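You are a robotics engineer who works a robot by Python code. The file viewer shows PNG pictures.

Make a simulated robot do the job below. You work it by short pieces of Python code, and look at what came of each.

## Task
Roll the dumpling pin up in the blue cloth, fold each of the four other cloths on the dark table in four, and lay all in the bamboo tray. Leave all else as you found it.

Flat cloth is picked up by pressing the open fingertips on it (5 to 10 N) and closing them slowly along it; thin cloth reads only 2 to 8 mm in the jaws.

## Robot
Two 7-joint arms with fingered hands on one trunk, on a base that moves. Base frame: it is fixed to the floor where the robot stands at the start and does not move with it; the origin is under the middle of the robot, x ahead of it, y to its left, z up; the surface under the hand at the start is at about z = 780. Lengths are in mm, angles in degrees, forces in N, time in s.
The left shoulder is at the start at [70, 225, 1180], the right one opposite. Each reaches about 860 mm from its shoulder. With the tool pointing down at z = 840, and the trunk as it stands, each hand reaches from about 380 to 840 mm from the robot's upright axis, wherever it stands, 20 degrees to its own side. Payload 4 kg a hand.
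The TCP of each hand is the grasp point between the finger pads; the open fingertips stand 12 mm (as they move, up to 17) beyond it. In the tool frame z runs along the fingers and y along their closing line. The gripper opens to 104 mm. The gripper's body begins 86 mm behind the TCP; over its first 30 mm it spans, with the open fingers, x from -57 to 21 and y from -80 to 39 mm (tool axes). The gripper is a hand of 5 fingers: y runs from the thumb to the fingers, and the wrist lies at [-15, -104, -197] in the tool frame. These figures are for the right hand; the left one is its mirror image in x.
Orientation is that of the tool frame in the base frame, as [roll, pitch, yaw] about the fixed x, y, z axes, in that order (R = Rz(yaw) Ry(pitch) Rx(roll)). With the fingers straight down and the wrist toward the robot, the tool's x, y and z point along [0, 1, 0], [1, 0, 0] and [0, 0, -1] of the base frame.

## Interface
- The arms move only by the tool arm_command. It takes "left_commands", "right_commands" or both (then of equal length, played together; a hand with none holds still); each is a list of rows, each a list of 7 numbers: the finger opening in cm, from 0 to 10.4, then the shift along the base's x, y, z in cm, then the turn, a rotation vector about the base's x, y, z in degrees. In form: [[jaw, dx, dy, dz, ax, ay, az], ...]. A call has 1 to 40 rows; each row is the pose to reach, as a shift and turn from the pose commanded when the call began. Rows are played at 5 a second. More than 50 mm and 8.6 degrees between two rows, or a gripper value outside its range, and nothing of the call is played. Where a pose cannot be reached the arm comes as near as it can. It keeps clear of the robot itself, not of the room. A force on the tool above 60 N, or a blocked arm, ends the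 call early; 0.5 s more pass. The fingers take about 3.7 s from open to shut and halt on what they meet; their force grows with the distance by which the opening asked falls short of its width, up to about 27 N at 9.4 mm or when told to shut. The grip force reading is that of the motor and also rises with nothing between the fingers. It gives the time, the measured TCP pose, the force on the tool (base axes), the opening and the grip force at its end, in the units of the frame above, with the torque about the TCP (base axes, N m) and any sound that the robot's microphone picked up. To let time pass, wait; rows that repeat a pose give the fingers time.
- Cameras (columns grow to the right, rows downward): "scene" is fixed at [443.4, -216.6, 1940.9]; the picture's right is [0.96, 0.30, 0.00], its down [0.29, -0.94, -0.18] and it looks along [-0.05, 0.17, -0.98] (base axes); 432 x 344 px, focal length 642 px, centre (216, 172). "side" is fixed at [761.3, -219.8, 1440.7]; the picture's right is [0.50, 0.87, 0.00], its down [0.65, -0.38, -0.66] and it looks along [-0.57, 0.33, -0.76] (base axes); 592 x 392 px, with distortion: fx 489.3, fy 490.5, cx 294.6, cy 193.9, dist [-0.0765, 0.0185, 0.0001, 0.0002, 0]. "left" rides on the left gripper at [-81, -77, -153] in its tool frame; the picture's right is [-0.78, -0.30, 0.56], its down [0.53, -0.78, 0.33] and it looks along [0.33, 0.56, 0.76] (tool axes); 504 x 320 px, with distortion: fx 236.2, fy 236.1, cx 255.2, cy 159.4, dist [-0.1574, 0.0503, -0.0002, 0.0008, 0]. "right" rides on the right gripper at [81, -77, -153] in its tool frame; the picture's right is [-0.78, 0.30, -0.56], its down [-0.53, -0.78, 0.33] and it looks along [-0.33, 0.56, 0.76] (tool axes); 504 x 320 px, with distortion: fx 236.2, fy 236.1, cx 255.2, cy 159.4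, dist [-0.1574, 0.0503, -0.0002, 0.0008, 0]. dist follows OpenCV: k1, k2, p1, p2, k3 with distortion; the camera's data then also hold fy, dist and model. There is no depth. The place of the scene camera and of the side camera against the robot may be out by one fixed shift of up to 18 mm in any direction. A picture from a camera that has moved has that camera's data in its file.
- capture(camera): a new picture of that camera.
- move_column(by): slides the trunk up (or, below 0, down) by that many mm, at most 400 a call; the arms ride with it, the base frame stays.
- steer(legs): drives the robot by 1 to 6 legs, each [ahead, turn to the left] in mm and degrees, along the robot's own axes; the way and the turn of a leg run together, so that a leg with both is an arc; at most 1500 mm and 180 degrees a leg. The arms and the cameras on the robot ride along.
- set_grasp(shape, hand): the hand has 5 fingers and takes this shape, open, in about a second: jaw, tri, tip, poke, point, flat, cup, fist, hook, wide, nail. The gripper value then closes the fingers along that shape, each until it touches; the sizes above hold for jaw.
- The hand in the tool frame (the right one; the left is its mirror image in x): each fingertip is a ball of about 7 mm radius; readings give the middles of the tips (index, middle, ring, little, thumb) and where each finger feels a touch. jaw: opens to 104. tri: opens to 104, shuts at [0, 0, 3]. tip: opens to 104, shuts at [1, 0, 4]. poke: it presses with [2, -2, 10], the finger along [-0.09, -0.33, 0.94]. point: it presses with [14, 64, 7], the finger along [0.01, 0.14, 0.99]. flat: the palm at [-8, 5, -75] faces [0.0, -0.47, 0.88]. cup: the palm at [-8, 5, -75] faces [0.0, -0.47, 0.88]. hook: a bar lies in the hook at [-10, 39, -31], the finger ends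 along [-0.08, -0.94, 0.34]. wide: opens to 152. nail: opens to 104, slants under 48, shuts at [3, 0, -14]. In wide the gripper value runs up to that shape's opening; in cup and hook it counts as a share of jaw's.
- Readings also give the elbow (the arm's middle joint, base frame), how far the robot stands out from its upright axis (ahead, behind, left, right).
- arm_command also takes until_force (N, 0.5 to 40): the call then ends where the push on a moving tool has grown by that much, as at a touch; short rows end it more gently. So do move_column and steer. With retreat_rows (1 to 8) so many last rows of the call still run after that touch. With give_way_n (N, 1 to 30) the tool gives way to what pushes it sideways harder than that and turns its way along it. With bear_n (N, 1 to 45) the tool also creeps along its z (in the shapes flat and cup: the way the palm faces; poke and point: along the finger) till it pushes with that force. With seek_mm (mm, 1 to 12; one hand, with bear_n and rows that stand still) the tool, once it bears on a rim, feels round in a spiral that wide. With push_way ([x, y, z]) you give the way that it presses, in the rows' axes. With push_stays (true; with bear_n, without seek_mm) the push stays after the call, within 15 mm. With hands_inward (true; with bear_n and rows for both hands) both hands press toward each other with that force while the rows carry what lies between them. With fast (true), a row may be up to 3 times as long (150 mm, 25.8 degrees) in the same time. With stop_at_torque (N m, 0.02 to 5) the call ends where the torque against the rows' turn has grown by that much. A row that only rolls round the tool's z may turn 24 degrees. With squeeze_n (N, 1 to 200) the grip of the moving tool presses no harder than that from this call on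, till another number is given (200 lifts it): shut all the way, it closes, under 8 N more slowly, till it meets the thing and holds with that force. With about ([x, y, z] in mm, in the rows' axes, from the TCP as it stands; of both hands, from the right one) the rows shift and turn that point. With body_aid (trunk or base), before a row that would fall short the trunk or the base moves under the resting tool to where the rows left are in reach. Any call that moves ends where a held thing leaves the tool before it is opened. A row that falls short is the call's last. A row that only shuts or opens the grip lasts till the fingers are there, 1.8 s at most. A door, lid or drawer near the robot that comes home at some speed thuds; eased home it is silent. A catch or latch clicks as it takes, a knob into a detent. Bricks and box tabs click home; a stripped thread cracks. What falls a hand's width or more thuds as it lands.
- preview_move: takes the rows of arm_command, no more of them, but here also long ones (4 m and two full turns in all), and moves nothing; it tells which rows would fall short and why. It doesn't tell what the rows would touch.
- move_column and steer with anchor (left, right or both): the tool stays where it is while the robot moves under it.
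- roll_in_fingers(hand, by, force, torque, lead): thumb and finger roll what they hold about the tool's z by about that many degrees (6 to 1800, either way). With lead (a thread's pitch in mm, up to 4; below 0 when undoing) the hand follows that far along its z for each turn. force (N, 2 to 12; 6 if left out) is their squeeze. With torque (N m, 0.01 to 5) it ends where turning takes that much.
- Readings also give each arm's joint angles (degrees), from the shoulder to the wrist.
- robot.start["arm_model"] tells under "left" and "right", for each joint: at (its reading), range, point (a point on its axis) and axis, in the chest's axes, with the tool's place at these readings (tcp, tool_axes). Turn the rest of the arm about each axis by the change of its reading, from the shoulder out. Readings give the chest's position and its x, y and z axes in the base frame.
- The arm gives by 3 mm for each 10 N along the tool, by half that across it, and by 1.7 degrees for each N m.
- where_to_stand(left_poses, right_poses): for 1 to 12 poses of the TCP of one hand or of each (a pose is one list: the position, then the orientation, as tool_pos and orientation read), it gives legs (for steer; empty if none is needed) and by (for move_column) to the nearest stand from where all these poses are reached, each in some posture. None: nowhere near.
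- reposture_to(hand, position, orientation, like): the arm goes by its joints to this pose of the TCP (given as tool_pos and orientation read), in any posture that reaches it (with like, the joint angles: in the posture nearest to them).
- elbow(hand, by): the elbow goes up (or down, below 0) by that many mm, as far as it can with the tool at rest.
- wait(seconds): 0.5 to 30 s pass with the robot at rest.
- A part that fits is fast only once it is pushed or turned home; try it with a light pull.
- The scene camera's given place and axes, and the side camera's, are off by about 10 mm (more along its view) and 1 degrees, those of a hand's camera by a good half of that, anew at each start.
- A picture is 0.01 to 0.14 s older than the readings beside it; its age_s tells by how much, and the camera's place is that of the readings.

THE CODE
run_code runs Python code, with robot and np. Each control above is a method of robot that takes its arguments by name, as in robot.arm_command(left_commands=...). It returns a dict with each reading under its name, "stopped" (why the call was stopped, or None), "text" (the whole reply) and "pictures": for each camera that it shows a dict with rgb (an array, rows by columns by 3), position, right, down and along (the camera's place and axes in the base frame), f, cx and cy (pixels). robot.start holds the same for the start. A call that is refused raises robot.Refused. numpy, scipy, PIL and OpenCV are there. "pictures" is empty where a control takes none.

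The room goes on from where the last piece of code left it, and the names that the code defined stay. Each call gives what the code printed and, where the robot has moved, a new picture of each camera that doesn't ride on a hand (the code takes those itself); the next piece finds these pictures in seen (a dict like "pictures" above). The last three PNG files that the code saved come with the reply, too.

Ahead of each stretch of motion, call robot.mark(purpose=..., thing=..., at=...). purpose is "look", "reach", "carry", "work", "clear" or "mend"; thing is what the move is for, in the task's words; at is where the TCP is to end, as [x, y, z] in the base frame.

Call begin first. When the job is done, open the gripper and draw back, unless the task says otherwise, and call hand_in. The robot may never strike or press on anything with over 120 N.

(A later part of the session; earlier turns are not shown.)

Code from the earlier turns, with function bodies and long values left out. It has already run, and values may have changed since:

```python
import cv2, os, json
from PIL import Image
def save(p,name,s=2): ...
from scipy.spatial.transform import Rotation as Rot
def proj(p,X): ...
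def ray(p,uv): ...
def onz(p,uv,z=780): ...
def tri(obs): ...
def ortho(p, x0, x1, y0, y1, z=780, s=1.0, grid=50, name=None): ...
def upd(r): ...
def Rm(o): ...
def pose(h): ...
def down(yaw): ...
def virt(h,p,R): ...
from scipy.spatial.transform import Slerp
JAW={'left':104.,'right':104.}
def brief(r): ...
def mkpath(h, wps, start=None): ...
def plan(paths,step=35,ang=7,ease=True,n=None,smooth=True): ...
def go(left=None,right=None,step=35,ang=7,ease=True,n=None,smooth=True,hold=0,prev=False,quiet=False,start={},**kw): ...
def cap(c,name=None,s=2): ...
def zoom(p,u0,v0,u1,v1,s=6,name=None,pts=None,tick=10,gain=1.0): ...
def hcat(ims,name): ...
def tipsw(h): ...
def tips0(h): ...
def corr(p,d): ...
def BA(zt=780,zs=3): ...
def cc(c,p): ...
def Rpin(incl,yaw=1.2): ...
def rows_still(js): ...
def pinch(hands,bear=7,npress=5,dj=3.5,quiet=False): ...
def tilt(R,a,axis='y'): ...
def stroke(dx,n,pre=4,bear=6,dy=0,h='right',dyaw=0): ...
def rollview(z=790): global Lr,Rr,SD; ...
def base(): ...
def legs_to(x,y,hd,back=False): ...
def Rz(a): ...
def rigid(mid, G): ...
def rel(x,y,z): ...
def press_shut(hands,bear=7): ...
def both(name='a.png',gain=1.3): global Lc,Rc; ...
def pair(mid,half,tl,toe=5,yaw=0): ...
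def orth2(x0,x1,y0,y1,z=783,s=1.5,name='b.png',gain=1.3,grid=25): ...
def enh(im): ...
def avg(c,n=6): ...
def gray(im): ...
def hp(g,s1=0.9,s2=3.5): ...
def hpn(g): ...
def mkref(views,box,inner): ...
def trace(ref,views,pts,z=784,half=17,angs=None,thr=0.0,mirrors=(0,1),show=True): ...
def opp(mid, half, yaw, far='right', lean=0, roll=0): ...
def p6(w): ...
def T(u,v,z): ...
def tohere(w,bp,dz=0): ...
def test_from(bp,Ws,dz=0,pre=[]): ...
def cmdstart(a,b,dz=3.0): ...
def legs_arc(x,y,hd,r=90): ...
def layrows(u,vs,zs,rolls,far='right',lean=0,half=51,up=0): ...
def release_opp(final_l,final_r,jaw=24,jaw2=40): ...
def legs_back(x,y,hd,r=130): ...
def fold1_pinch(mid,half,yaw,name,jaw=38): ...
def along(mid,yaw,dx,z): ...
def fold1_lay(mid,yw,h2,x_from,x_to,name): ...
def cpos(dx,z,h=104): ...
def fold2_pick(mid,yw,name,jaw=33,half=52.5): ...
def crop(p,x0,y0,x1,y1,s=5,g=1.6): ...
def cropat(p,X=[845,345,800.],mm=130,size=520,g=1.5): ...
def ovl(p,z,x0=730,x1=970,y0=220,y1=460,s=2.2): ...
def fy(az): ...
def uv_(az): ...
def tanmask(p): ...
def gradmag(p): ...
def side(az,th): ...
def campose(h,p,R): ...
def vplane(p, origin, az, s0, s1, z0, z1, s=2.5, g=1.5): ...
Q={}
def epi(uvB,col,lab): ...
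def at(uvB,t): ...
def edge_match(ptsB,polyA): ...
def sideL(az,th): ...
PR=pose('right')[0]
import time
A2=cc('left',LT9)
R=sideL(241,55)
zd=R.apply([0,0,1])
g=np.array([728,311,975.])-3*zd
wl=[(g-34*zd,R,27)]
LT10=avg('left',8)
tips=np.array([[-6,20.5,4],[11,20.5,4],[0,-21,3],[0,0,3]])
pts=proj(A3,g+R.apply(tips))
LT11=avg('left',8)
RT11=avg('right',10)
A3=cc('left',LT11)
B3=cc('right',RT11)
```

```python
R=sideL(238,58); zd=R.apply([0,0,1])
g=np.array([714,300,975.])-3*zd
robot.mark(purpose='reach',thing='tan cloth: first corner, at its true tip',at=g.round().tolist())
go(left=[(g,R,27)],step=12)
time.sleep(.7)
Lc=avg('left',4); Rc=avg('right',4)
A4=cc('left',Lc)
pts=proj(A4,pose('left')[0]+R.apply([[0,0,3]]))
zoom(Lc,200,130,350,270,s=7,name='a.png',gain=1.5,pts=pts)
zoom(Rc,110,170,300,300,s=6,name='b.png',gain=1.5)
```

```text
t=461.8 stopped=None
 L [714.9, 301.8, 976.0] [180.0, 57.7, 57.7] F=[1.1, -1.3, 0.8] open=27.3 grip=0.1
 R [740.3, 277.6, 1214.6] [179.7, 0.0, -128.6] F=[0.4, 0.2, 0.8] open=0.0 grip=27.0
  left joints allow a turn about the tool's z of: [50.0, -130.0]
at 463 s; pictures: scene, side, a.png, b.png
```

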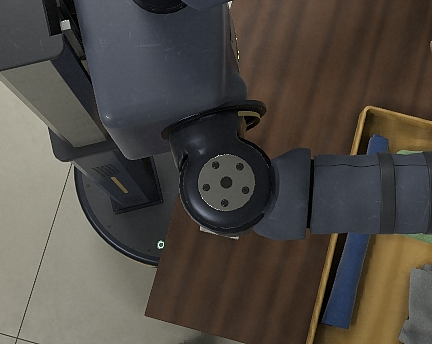

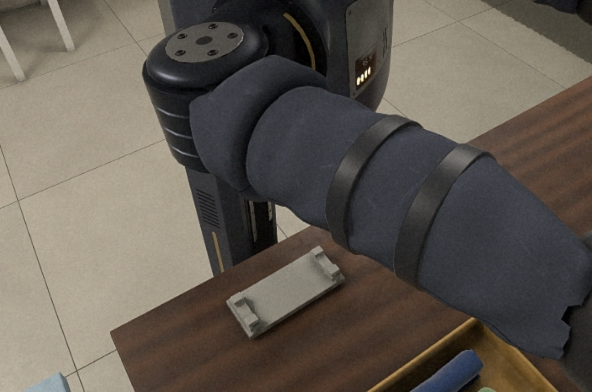

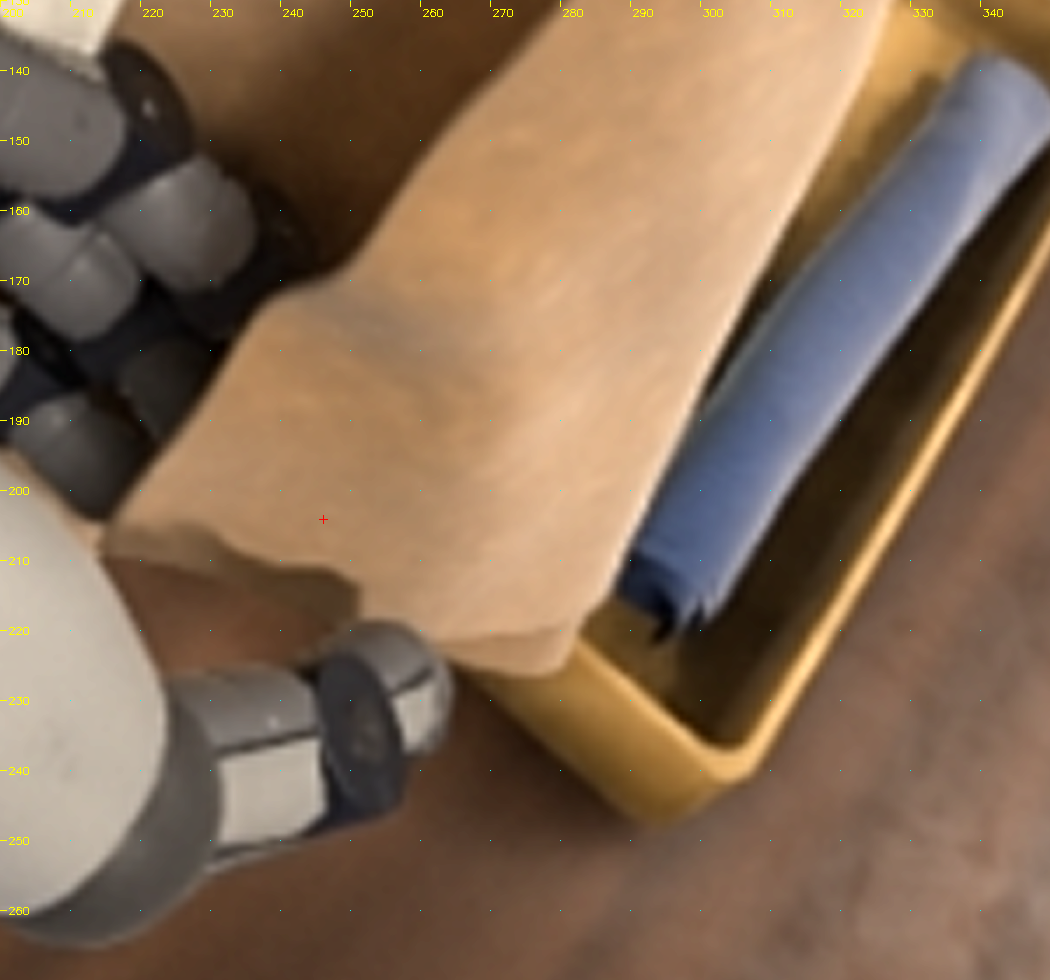

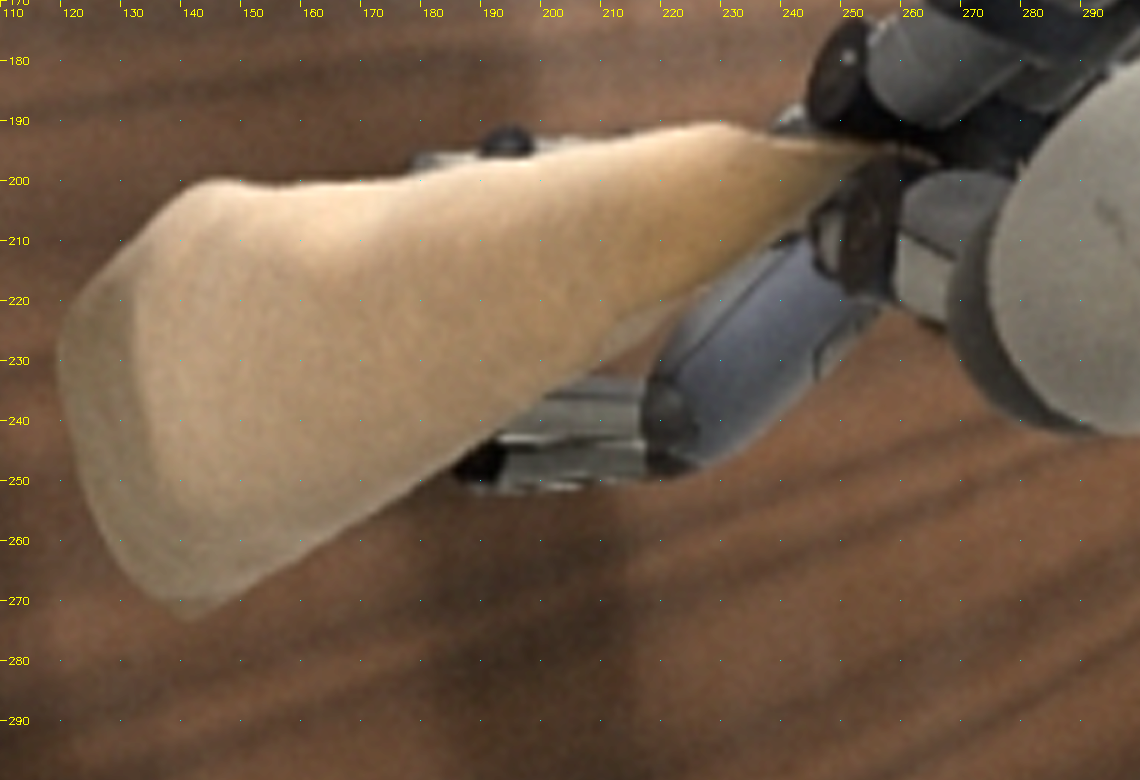

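```python
robot.mark(purpose='work',thing='tan cloth: take the first corner',at=g.round().tolist())
r=upd(robot.arm_command(left_commands=rows_still([0,0]),squeeze_n=200)); JAW['left']=0.; brief(r)
Lc=avg('left',3); Rc=avg('right',3)
zoom(Lc,190,110,350,270,s=6,name='a.png',gain=1.5)
print(np.linalg.norm(pose('left')[0]-pose('right')[0]))
```

```text
t=464.9 stopped=None
 L [715.2, 302.2, 976.4] [180.0, 57.7, 57.7] F=[-0.1, -2.2, 2.1] open=0.0 grip=27.2
 R [740.3, 277.7, 1214.5] [179.7, 0.0, -128.6] F=[0.4, 0.3, 0.5] open=0.0 grip=27.0
  left joints allow a turn about the tool's z of: [50.0, -130.0]
240.66962832896056
at 467 s; pictures: scene, side, a.png
```

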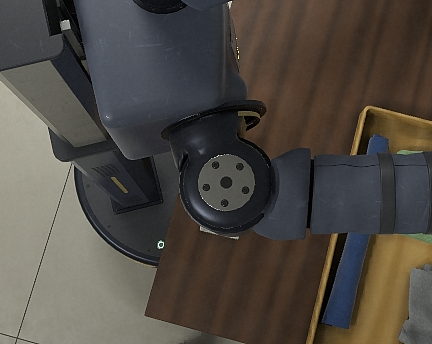

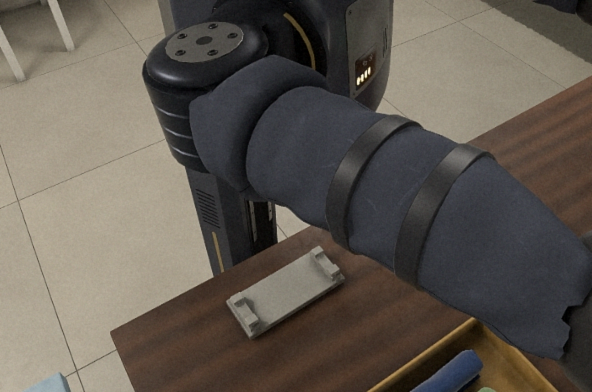

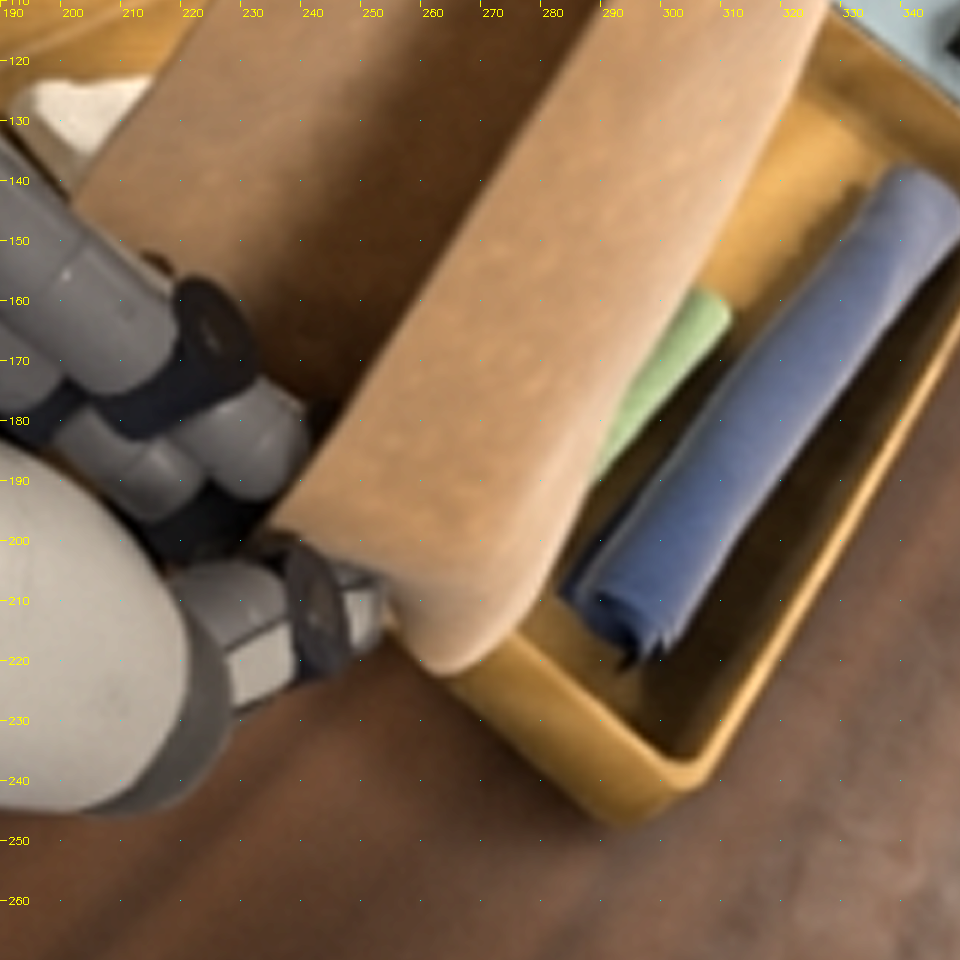

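```python
hd=base()[1]; yw=hd+3; h2=118.5
org=rel(0,72,0)[:2]
def PP(ah,z,tl=0,h=None): return pair(along(org,yw,ah,z),h or h2,tl,2,yw)
W=[PP(640,1110,-5)]
a0,b0=pose('left'),pose('right')
midL=((a0[0]+W[0][0][0])/2+[-15,20,5],Slerp([0,1],Rot.concatenate([a0[1],W[0][0][1]]))(.5))
midR=((b0[0]+W[0][1][0])/2+[0,0,0],Slerp([0,1],Rot.concatenate([b0[1],W[0][1][1]]))(.5))
print(midL[0],midR[0],np.linalg.norm(midL[0]-midR[0]),W[0][0][0],W[0][1][0])
W2=[PP(660,1060,-5),PP(540,1015,-5),PP(440,935,-5),PP(480,900,0),PP(545,850,8),PP(575,800,12)]
r=go(left=[midL,W[0][0]]+[w[0] for w in W2],right=[midR,W[0][1]]+[w[1] for w in W2],prev=True)
print([w[1][0].round() for w in W2])
m2=along(org,yw,510,0)[:2]
Wf=[opp((*m2,z),49,yw) for z in (880,795,1000)]
r2=go(left=[midL,W[0][0]]+[w[0] for w in Wf],right=[midR,W[0][1]]+[w[1] for w in Wf],prev=True)
```

```text
[ 689.73392651  456.20633421 1048.2       ] [ 784.07152089  326.0703432  1162.25      ] 197.08465280388904 [ 694.26785302  570.21266843 1110.        ] [ 827.84304179  374.4406864  1110.        ]
31 rows: every row is in reach
[array([ 844.,  386., 1060.]), array([ 745.,  318., 1015.]), array([663., 262., 935.]), array([696., 284., 900.]), array([749., 321., 850.]), array([774., 338., 800.])]
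53 rows: every row is in reach
at 467 s; pictures: scene, side
```

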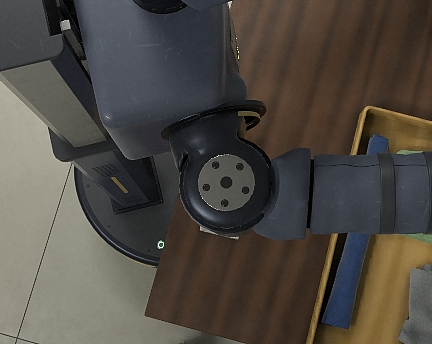

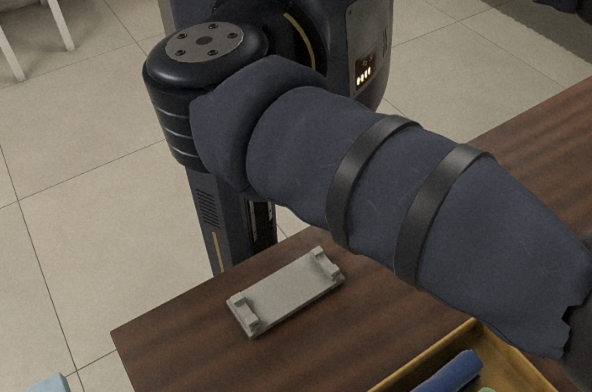

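```python
W=[PP(690,1105,-5)]
midL=((a0[0]+W[0][0][0])/2+[-15,20,5],Slerp([0,1],Rot.concatenate([a0[1],W[0][0][1]]))(.5))
midR=((b0[0]+W[0][1][0])/2,Slerp([0,1],Rot.concatenate([b0[1],W[0][1][1]]))(.5))
wl=[midL,W[0][0]];wr=[midR,W[0][1]]
rows=plan({'left':mkpath('left',wl),'right':mkpath('right',wr)},step=16,ang=5)
dd=np.linalg.norm((a0[0]+rows['left'][:,1:4]*10)-(b0[0]+rows['right'][:,1:4]*10),axis=1); print(dd.round())
r=go(left=wl,right=wr,prev=True)
if 'every row is in reach' in r['text'] and dd.max()<241.5:
    robot.mark(purpose='work',thing='tan cloth: spread it out',at=W[0][1][0].round().tolist())
    go(left=wl,right=wr,step=16,ang=5)
    time.sleep(1.5)
    both()
```

```text
[236. 228. 221. 214. 209. 204. 201. 198. 196. 196. 196. 197. 199. 202.
 204. 208. 211. 215. 220. 224. 229. 234. 237.]
17 rows: every row is in reach
t=472.4 stopped=None
 L [735.1, 598.7, 1104.9] [174.8, 0.1, 122.4] F=[-0.3, -2.2, -2.2] open=0.0 grip=26.7
 R [869.5, 402.2, 1105.3] [175.2, 0.4, 126.4] F=[-1.2, 0.4, 0.6] open=0.0 grip=27.3
  left joints allow a turn about the tool's z of: [90.0, -110.0]
  right joints allow a turn about the tool's z of: [70.0, -80.0]
at 475 s; pictures: scene, side, a.png
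```

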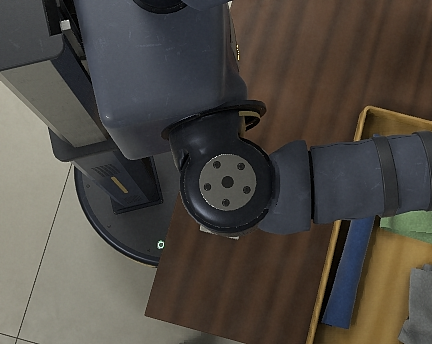

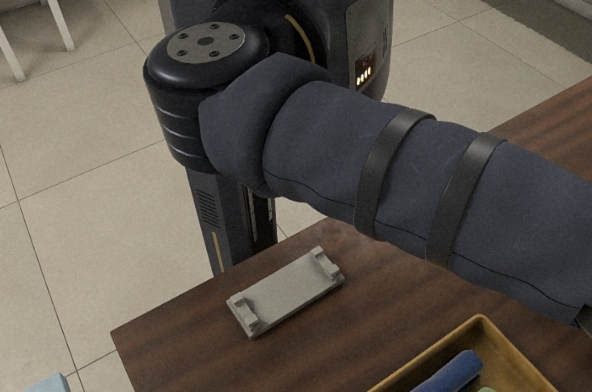

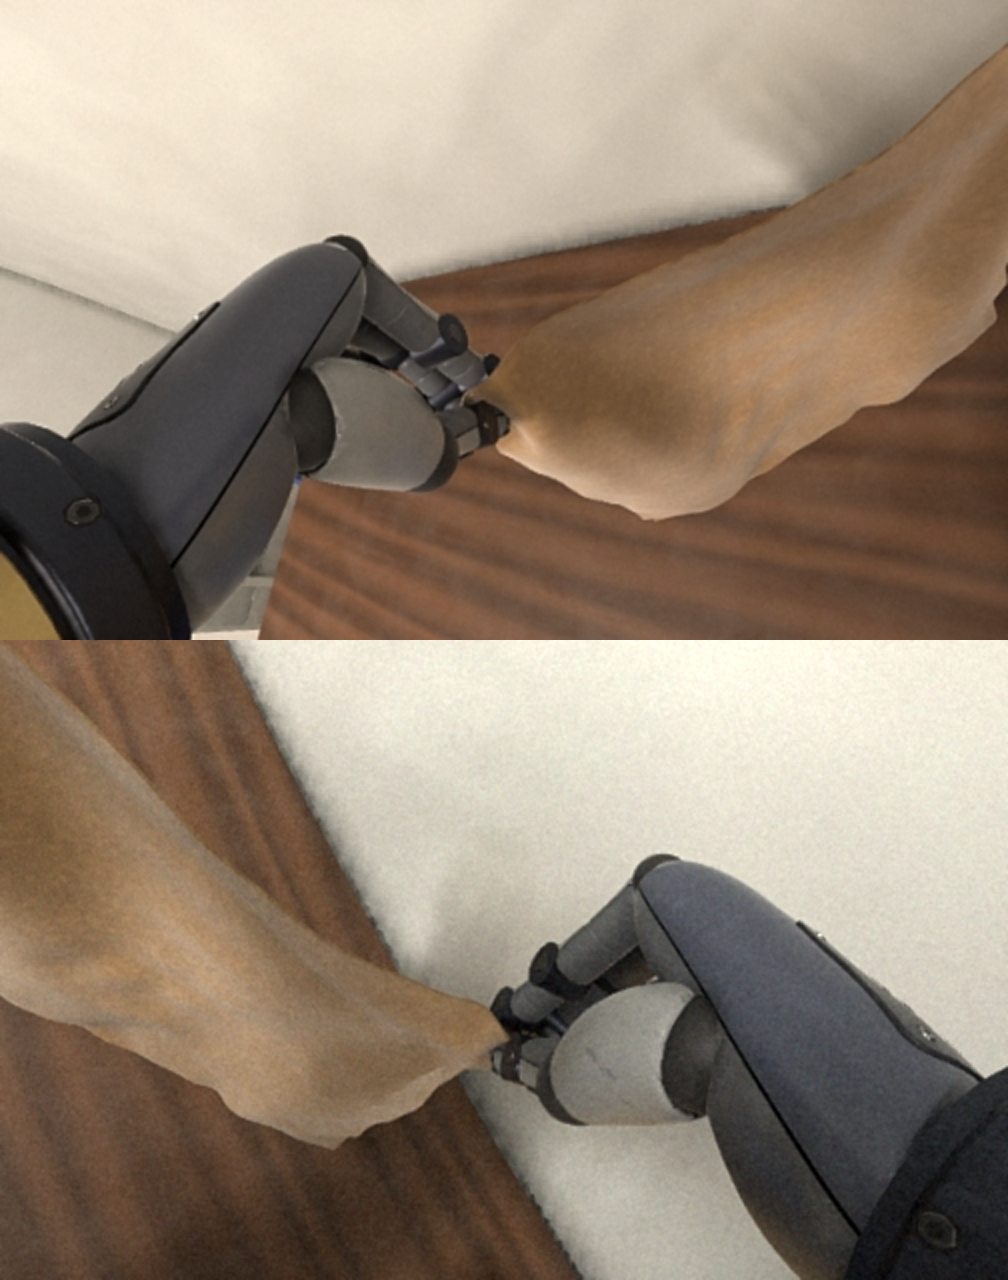

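```python
LT12=avg('left',10);RT12=avg('right',14)
A,B=cc('left',LT12),cc('right',RT12)
pl,pr=pose('left')[0],pose('right')[0]; m=(pl+pr)/2
Image.fromarray(np.hstack([vplane(p,m,yw-90,-190,190,780,1150,s=2.1,g=1.4) for p in (A,B)])).save('a.png')
zoom(LT12,230,110,504,270,s=5,name='b.png',gain=1.5)
zoom(RT12,0,100,274,270,s=5,name='c.png',gain=1.5)
```

```text
at 476 s; pictures: a.png, b.png, c.png
```

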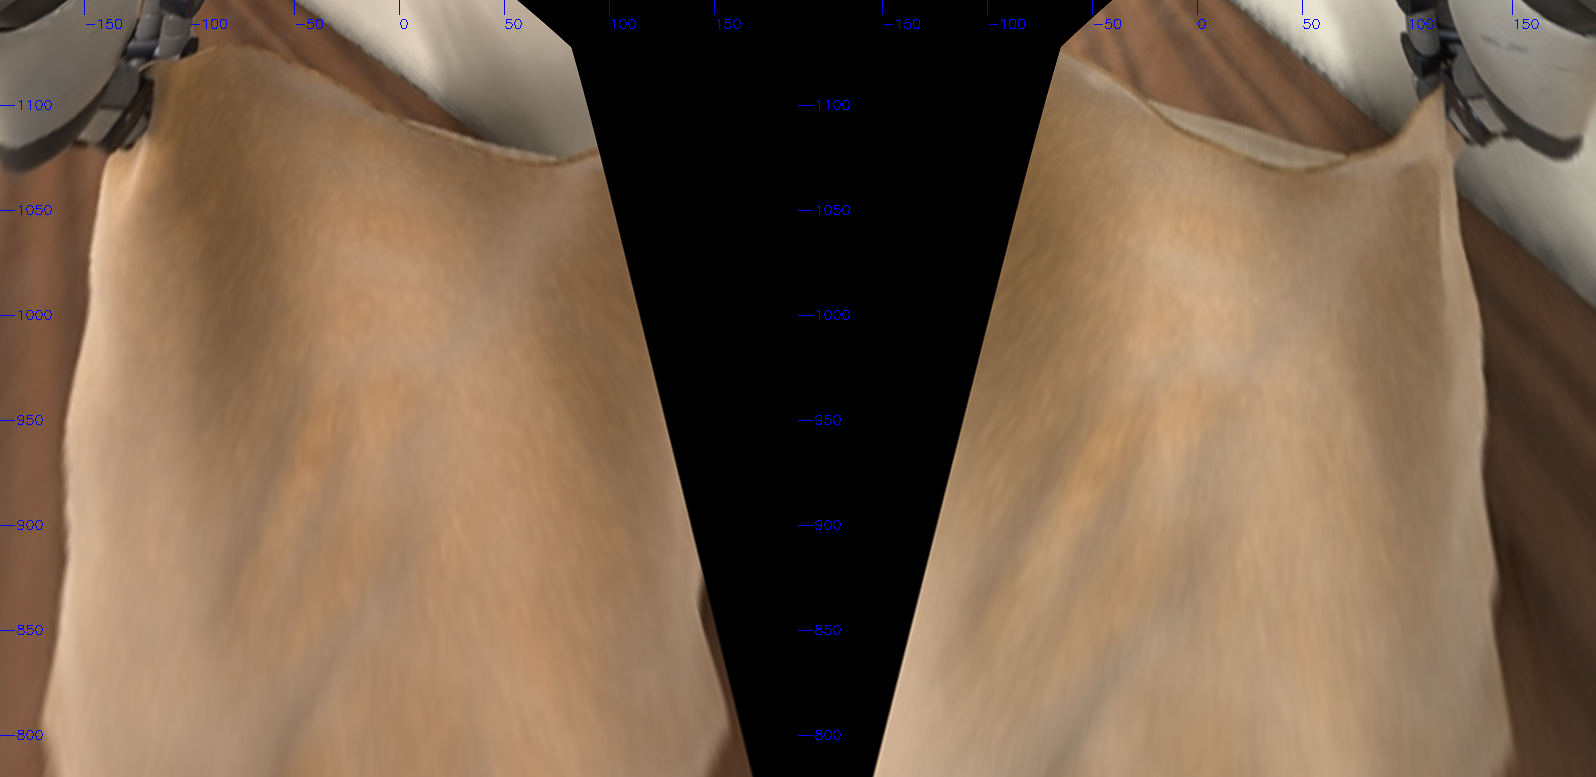

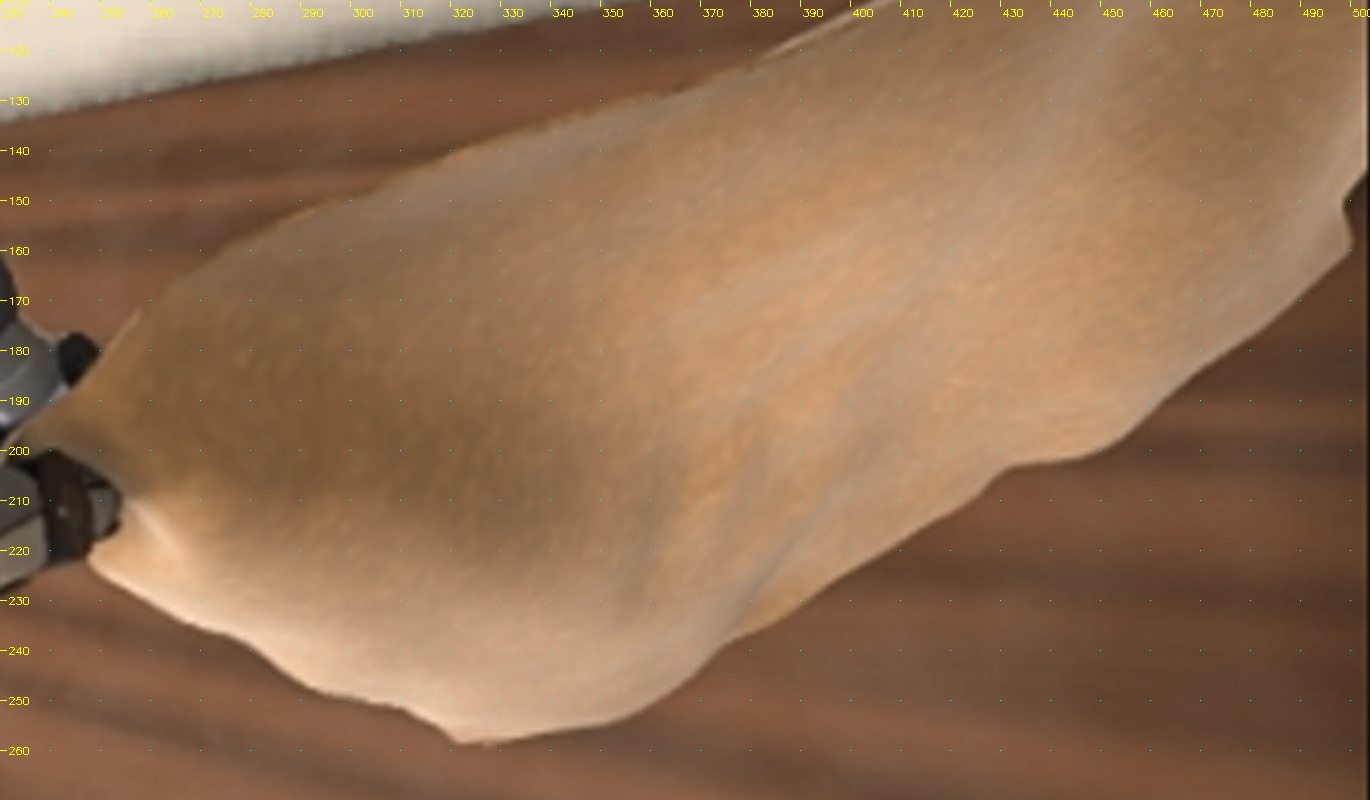

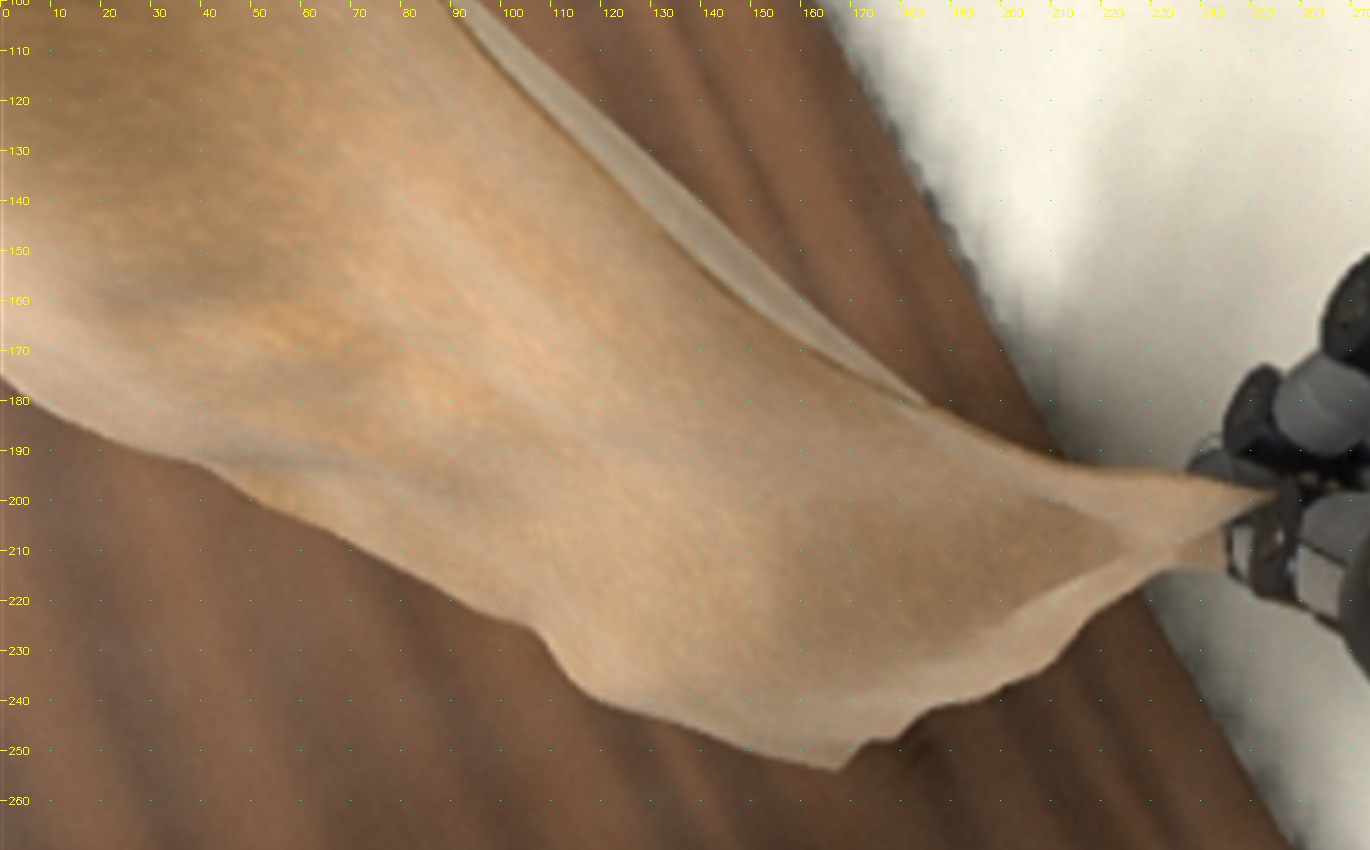

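```python
def loc(X): 
    X=np.array(X,float); return np.r_[Rz(-yw).apply(np.r_[X[:2]-org,0])[:2],X[2]].round(1)
X,res=tri([(A,(500,159)),(B,(167.5,254))]); print('D',loc(X),res)
for u1,u2 in [((430,203.5),(106,226)),((375,238.5),(40,193)),((450,200),(118,239))]:
    X,res=tri([(A,u1),(B,u2)]); print(loc(X),res)
for z in (845,835,825): print('C1?',loc(onz(A,(321,258.5),z)[0]))
print(loc(pl),loc(pr))
# top edge through the segmentation outline of both views
def tanm(p):
    a=np.asarray(p['rgb']).astype(np.float32); return a
polyA=[(232,199),(245,188),(260,171),(280,156),(300,149),(325,139),(350,132),(370,127),(390,119.5),(410,110),(440,90),(460,72),(480,50),(500,26)]
ptsB=[(250,196),(230,194),(212,192),(190,183),(165,171),(140,153),(115,128),(90,101),(60,68),(30,35)]
pa=np.array(polyA,float); t=np.linspace(0,len(pa)-1,800); pa=np.stack([np.interp(t,np.arange(len(pa)),pa[:,k]) for k in (0,1)],1)
for uvB in ptsB:
    ts=np.arange(120,300,.5); X=B['position']+ts[:,None]*ray(B,uvB)[0]; q=proj(A,X)
    D=np.linalg.norm(q[:,None]-pa[None],axis=2); i,j=np.unravel_index(np.nanargmin(D),D.shape); print(uvB,loc(X[i]),round(D[i,j],1))
```

```text
D [ 678.5 -135.4  858.3] [array([0.8, 0.6]), array([ 0.3, -0.7])]
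[678.4 -34.1 825.7] [array([0.8, 0.9]), array([ 0.5, -1.1])]
[669.6  65.4 843.6] [array([0.5, 0.7]), array([ 0.6, -0.9])]
[669.9 -60.7 822. ] [array([0.5, 0.5]), array([ 0.3, -0.6])]
C1? [681.9 159.4 845. ]
C1? [684.1 162.5 835. ]
C1? [686.3 165.6 825. ]
[ 689.8  119.  1104.9] [ 690.1 -119.  1105.3]
(250, 196) [ 749.3 -157.6 1019. ] 0.1
(230, 194) [ 746.3 -138.7 1002. ] 1.7
(212, 192) [ 740.4 -119.3  992.1] 5.5
(190, 183) [ 728.6  -87.8 1003.2] 6.6
(165, 171) [ 689.3  -53.6 1071.7] 8.8
(140, 153) [ 668.8  -33.6 1113.7] 5.7
(115, 128) [ 673.9  -13.1 1112.4] 0.1
(90, 101) [ 679.4    8.3 1112.1] 0.1
(60, 68) [ 677.1   25.8 1126.3] 0.1
(30, 35) [ 679.1   42.4 1132.6] 0.1
at 476 s; pictures: none, as the robot has not moved
```

```python
h2=120.3
W=[PP(672,1055,-6),PP(620,1022,-8),PP(505,1012,-10),PP(462,972,-8),PP(445,925,-4)]
wl=[w[0] for w in W];wr=[w[1] for w in W]
r=go(left=wl,right=wr,prev=True)
if 'every row is in reach' in r['text']:
    robot.mark(purpose='work',thing='tan cloth: first fold',at=wr[-1][0].round().tolist())
    go(left=wl,right=wr,step=15)
    time.sleep(1)
Lc=avg('left',6);Rc=avg('right',8)
both()
def ortloc(p,a0,a1,l0,l1,z=782,s=2.,g=1.4):
    Aa=np.arange(a1,a0,-1/s);Ll=np.arange(l1,l0,-1/s); LL,AA=np.meshgrid(Ll,Aa); u,v=uv_(yw),uv_(yw+90)
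    X=np.stack([org[0]+AA*u[0]+LL*v[0],org[1]+AA*u[1]+LL*v[1],np.full_like(AA,z)],-1); q=np.nan_to_num(proj(p,X),nan=-9).astype(np.float32)
    a=np.clip(cv2.remap(np.asarray(p['rgb']).astype(np.float32),q[...,0],q[...,1],cv2.INTER_CUBIC)*g,0,255).astype(np.uint8).copy(); o=a.copy()
    for t in range(int(np.ceil(a0/25)*25),int(a1),25): y=int((a1-t)*s); cv2.line(o,(0,y),(a.shape[1],y),(255,255,255),1); cv2.putText(a,str(t),(0,y-2),0,.4,(255,255,0),1);cv2.putText(o,str(t),(0,y-2),0,.4,(255,255,0),1)
    for t in range(int(np.ceil(l0/25)*25),int(l1),25): x=int((l1-t)*s); cv2.line(o,(x,0),(x,a.shape[0]),(255,255,255),1); cv2.putText(a,str(t),(x+2,12),0,.4,(0,255,255),1);cv2.putText(o,str(t),(x+2,12),0,.4,(0,255,255),1)
    return cv2.addWeighted(a,.75,o,.25,0)
def orl2(a0=380,a1=720,l0=-200,l1=200,z=782,name='b.png',s=2.): hcat([ortloc(cc(h,p),a0,a1,l0,l1,z,s) for h,p in(('left',Lc),('right',Rc))],name)
orl2()
```

```text
11 rows: every row is in reach
t=481.4 stopped=None
 L [532.2, 461.5, 924.9] [176.2, -0.5, 122.3] F=[-0.5, 0.0, 0.2] open=0.0 grip=27.1
 R [667.4, 263.5, 924.6] [175.7, 0.0, 126.4] F=[-1.4, -0.9, 0.5] open=0.0 grip=27.6
  left joints allow a turn about the tool's z of: [50.0, -90.0]
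  right joints allow a turn about the tool's z of: [80.0, -250.0]
at 482 s; pictures: scene, side, a.png, b.png
```

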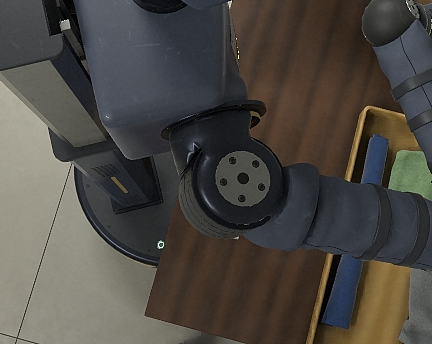

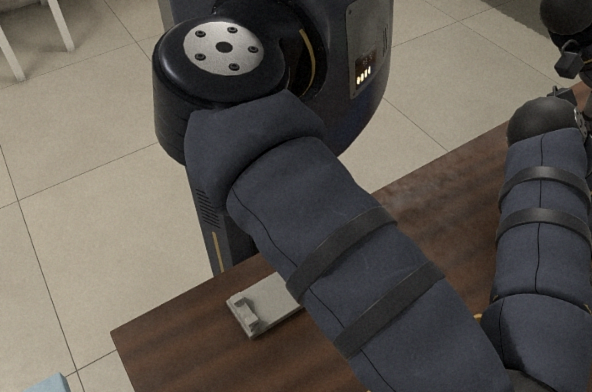

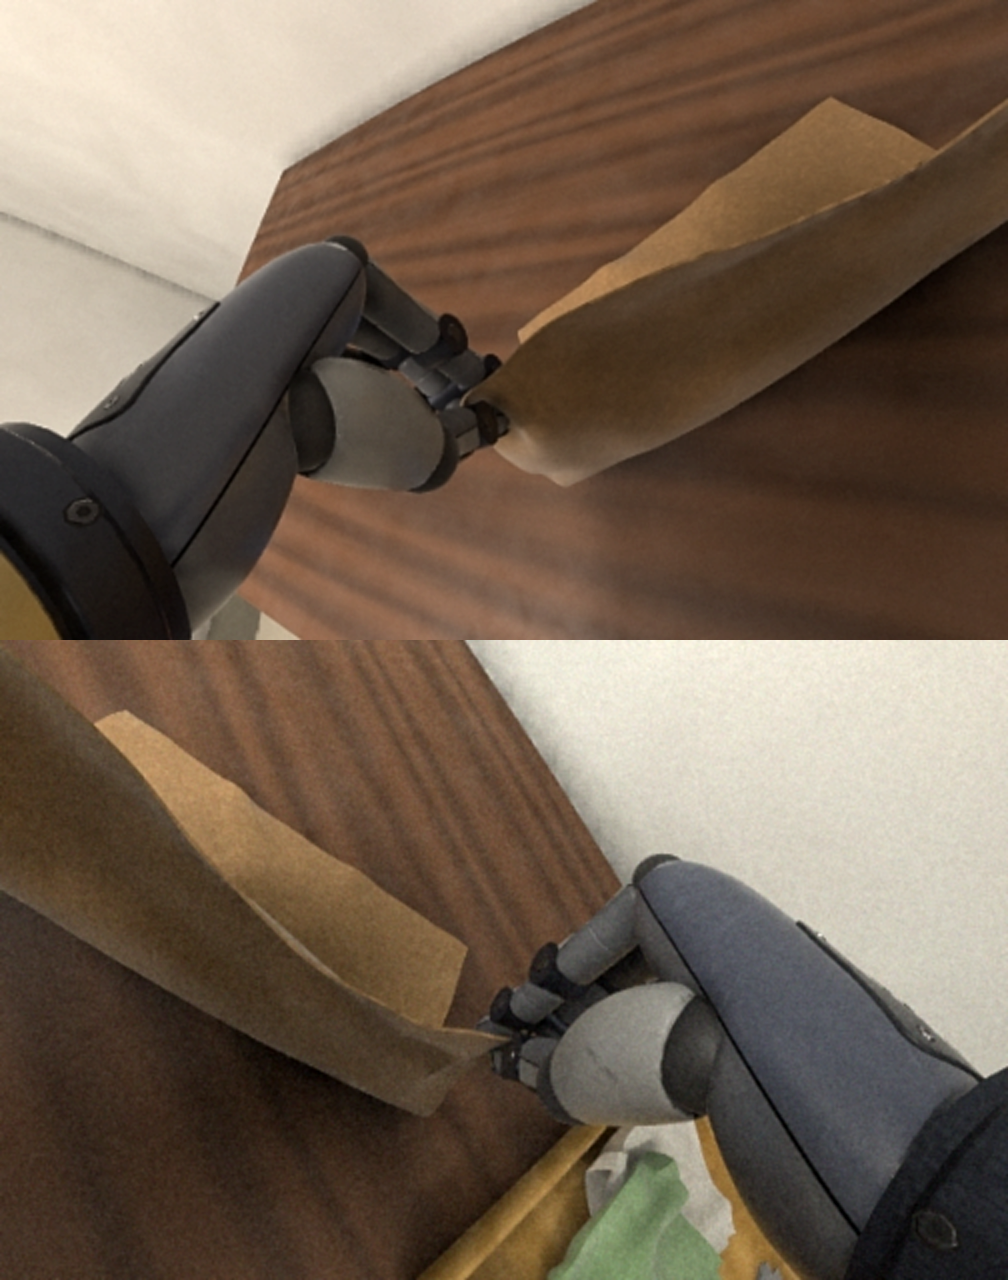

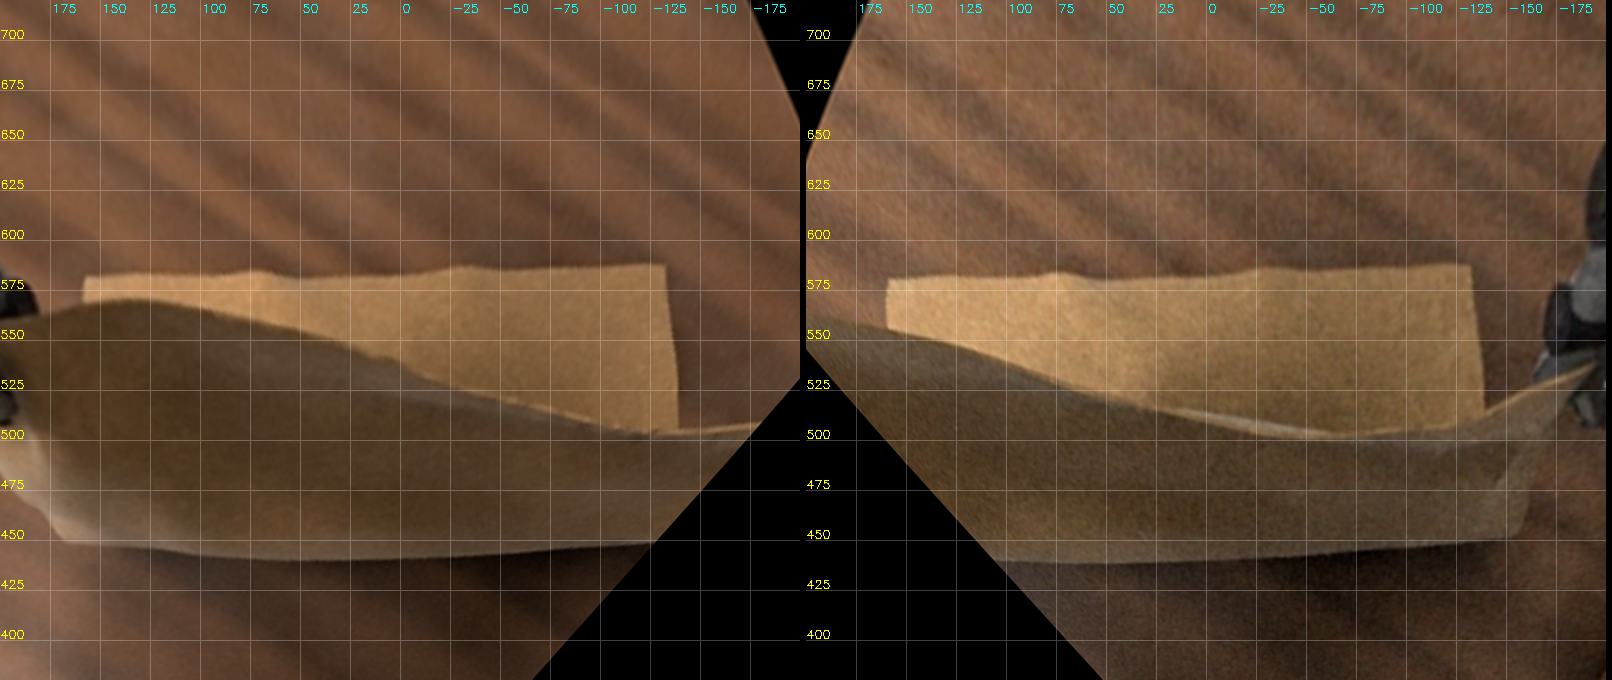

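```python
def PQ(ah,la,z,tl,dy,h=121.3): return pair(np.r_[org+Rz(yw).apply([ah,la,0])[:2],z],h,tl,2,yw+dy)
W=[PQ(478,3,903,2,.4),PQ(532,8,866,9,1.2),PQ(559,11,820,14,1.8),PQ(563,11,799.5,15,1.8)]
wl=[w[0] for w in W];wr=[w[1] for w in W]
r=go(left=wl,right=wr,prev=True,step=12)
if 'every row is in reach' in r['text']:
    robot.mark(purpose='work',thing='tan cloth: first fold',at=wr[-1][0].round().tolist())
    go(left=wl,right=wr,step=14)
Lc=avg('left',6);Rc=avg('right',8)
both(); orl2(z=785)
```

```text
17 rows: every row is in reach
t=485.2 stopped=None
 L [619.9, 535.7, 800.7] [-165.4, 0.7, 124.3] F=[-0.2, -1.4, 1.0] open=0.0 grip=27.2
 R [762.1, 339.7, 799.6] [-165.0, -0.6, 127.7] F=[0.1, 0.0, -0.2] open=0.0 grip=27.5
  left joints allow a turn about the tool's z of: [120.0, -130.0]
  right joints allow a turn about the tool's z of: [80.0, -90.0]
at 485 s; pictures: scene, side, a.png, b.png
```

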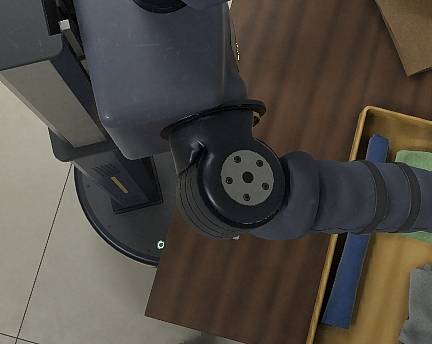

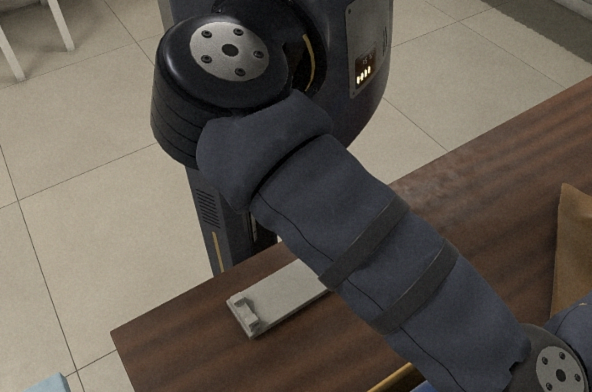

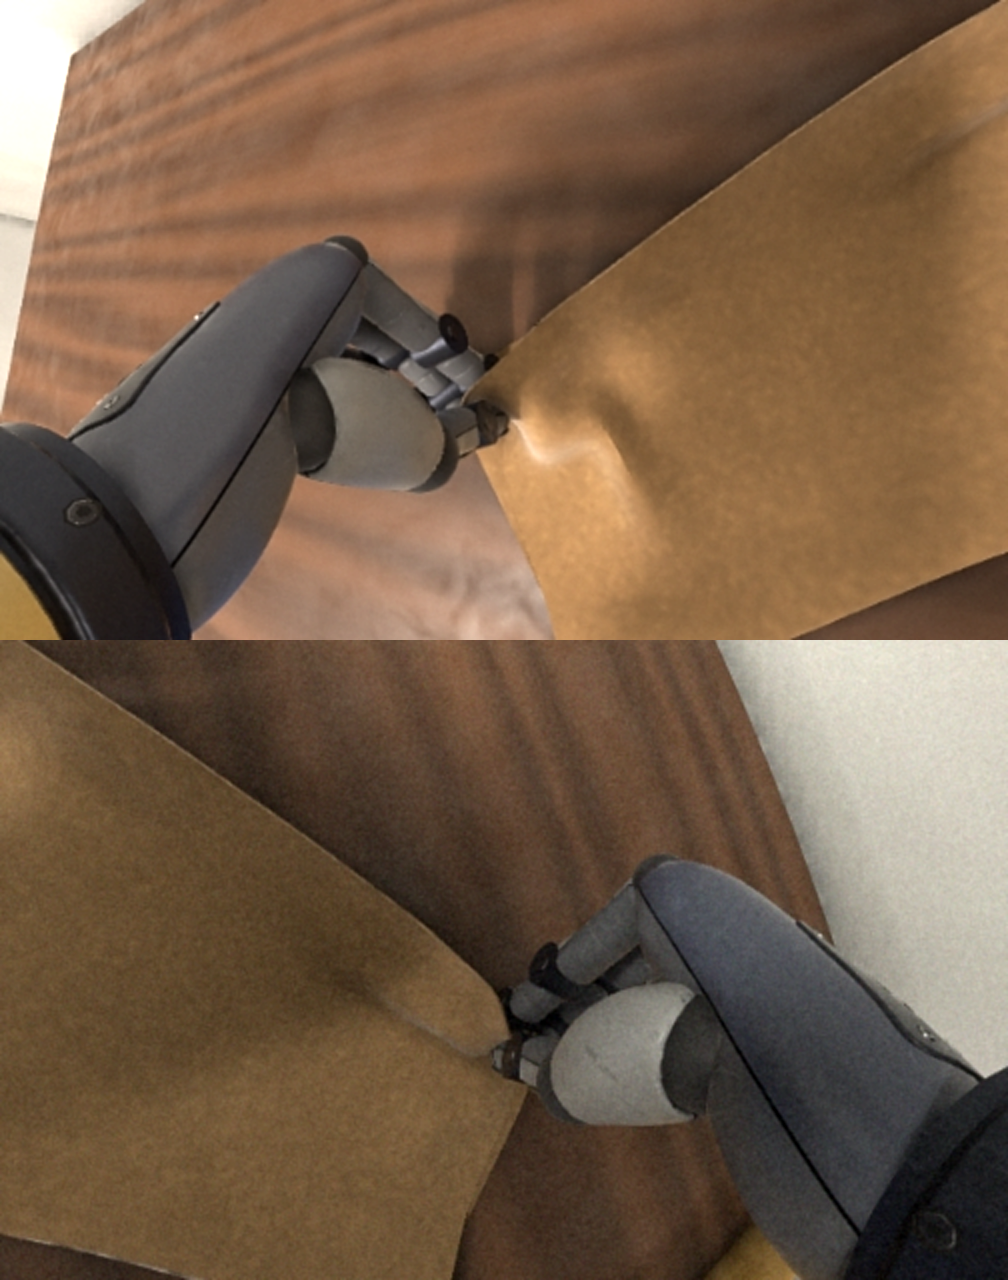

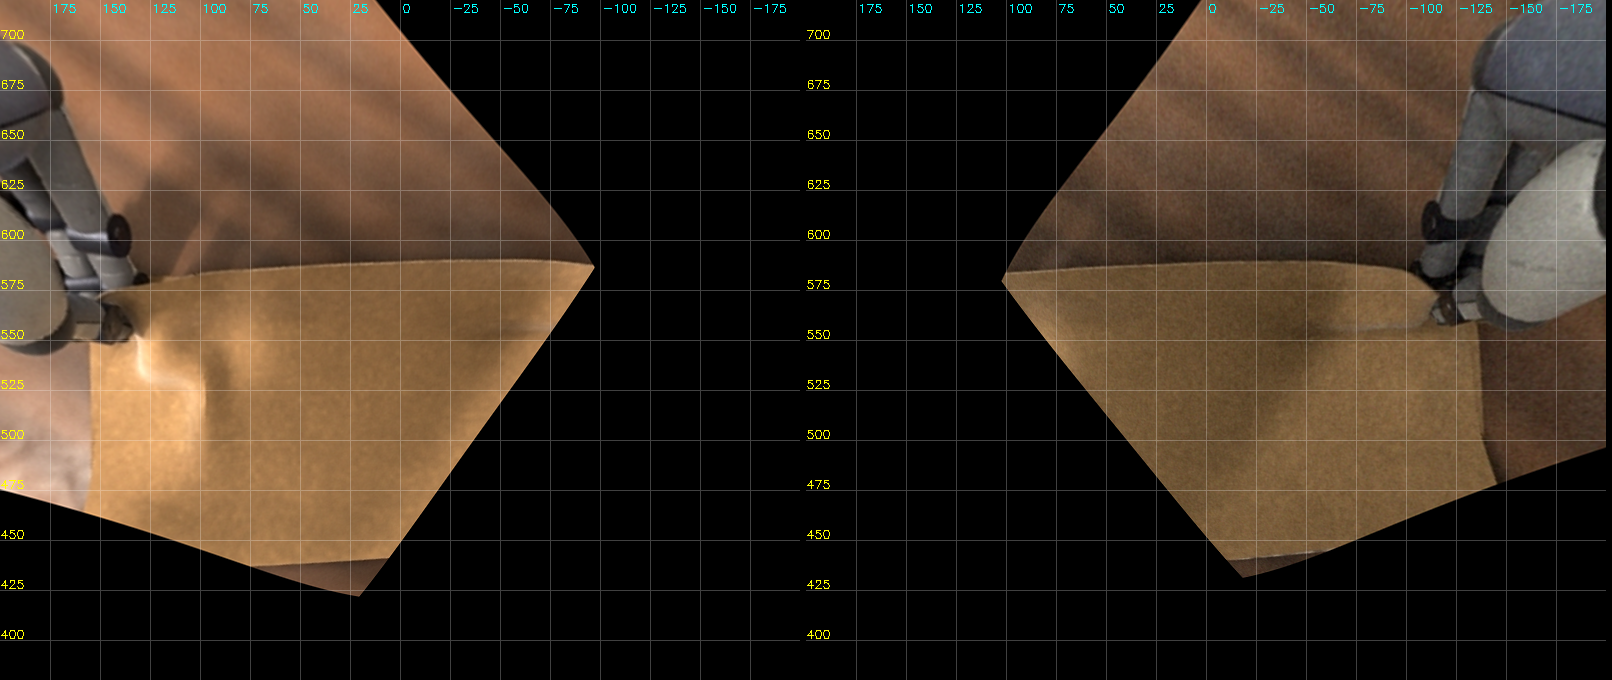

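```python
(pl,Rl),(pr,Rr)=pose('left'),pose('right'); G=Rz(yw+1.8); fw=G.apply([1,0,0]); lf=G.apply([0,1,0])
m=along(org,yw,490,940)+11*lf
fl=m+130*lf; fr=m-130*lf
robot.mark(purpose='clear',thing='tan cloth',at=fr.round().tolist())
go(left=[(pl+fw*7+[0,0,2],None,22)],right=[(pr+fw*7+[0,0,3],None,22)],n=2,hold=2,ease=False,quiet=True)
wl=[(pl+fw*28+[0,0,14]+lf*4,G*tilt(down(86),10),30),(pl+fw*25+[0,0,60]+lf*5,G*tilt(down(76),5),30),(fl,G*down(50),30)]
wr=[(pr+fw*28+[0,0,14]-lf*4,G*tilt(down(94),10),30),(pr+fw*25+[0,0,60]-lf*5,G*tilt(down(104),5),30),(fr,G*down(130),30)]
go(right=wr,left=wl,step=20,ang=6)
Lc=avg('left',6);Rc=avg('right',8); LTS,RTS=Lc,Rc
both(); orl2(380,680,-190,210,z=784)
```

```text
t=489.1 stopped=None
 L [553.7, 501.6, 940.2] [-179.8, -0.1, 85.9] F=[0.1, 0.3, -0.7] open=29.1 grip=0.0
 R [706.8, 290.3, 939.8] [-179.8, 0.4, 166.4] F=[-0.6, 1.1, -0.3] open=29.7 grip=0.0
  left joints allow a turn about the tool's z of: [190.0, -140.0]
  right joints allow a turn about the tool's z of: [140.0, -190.0]
at 489 s; pictures: scene, side, a.png, b.png
```

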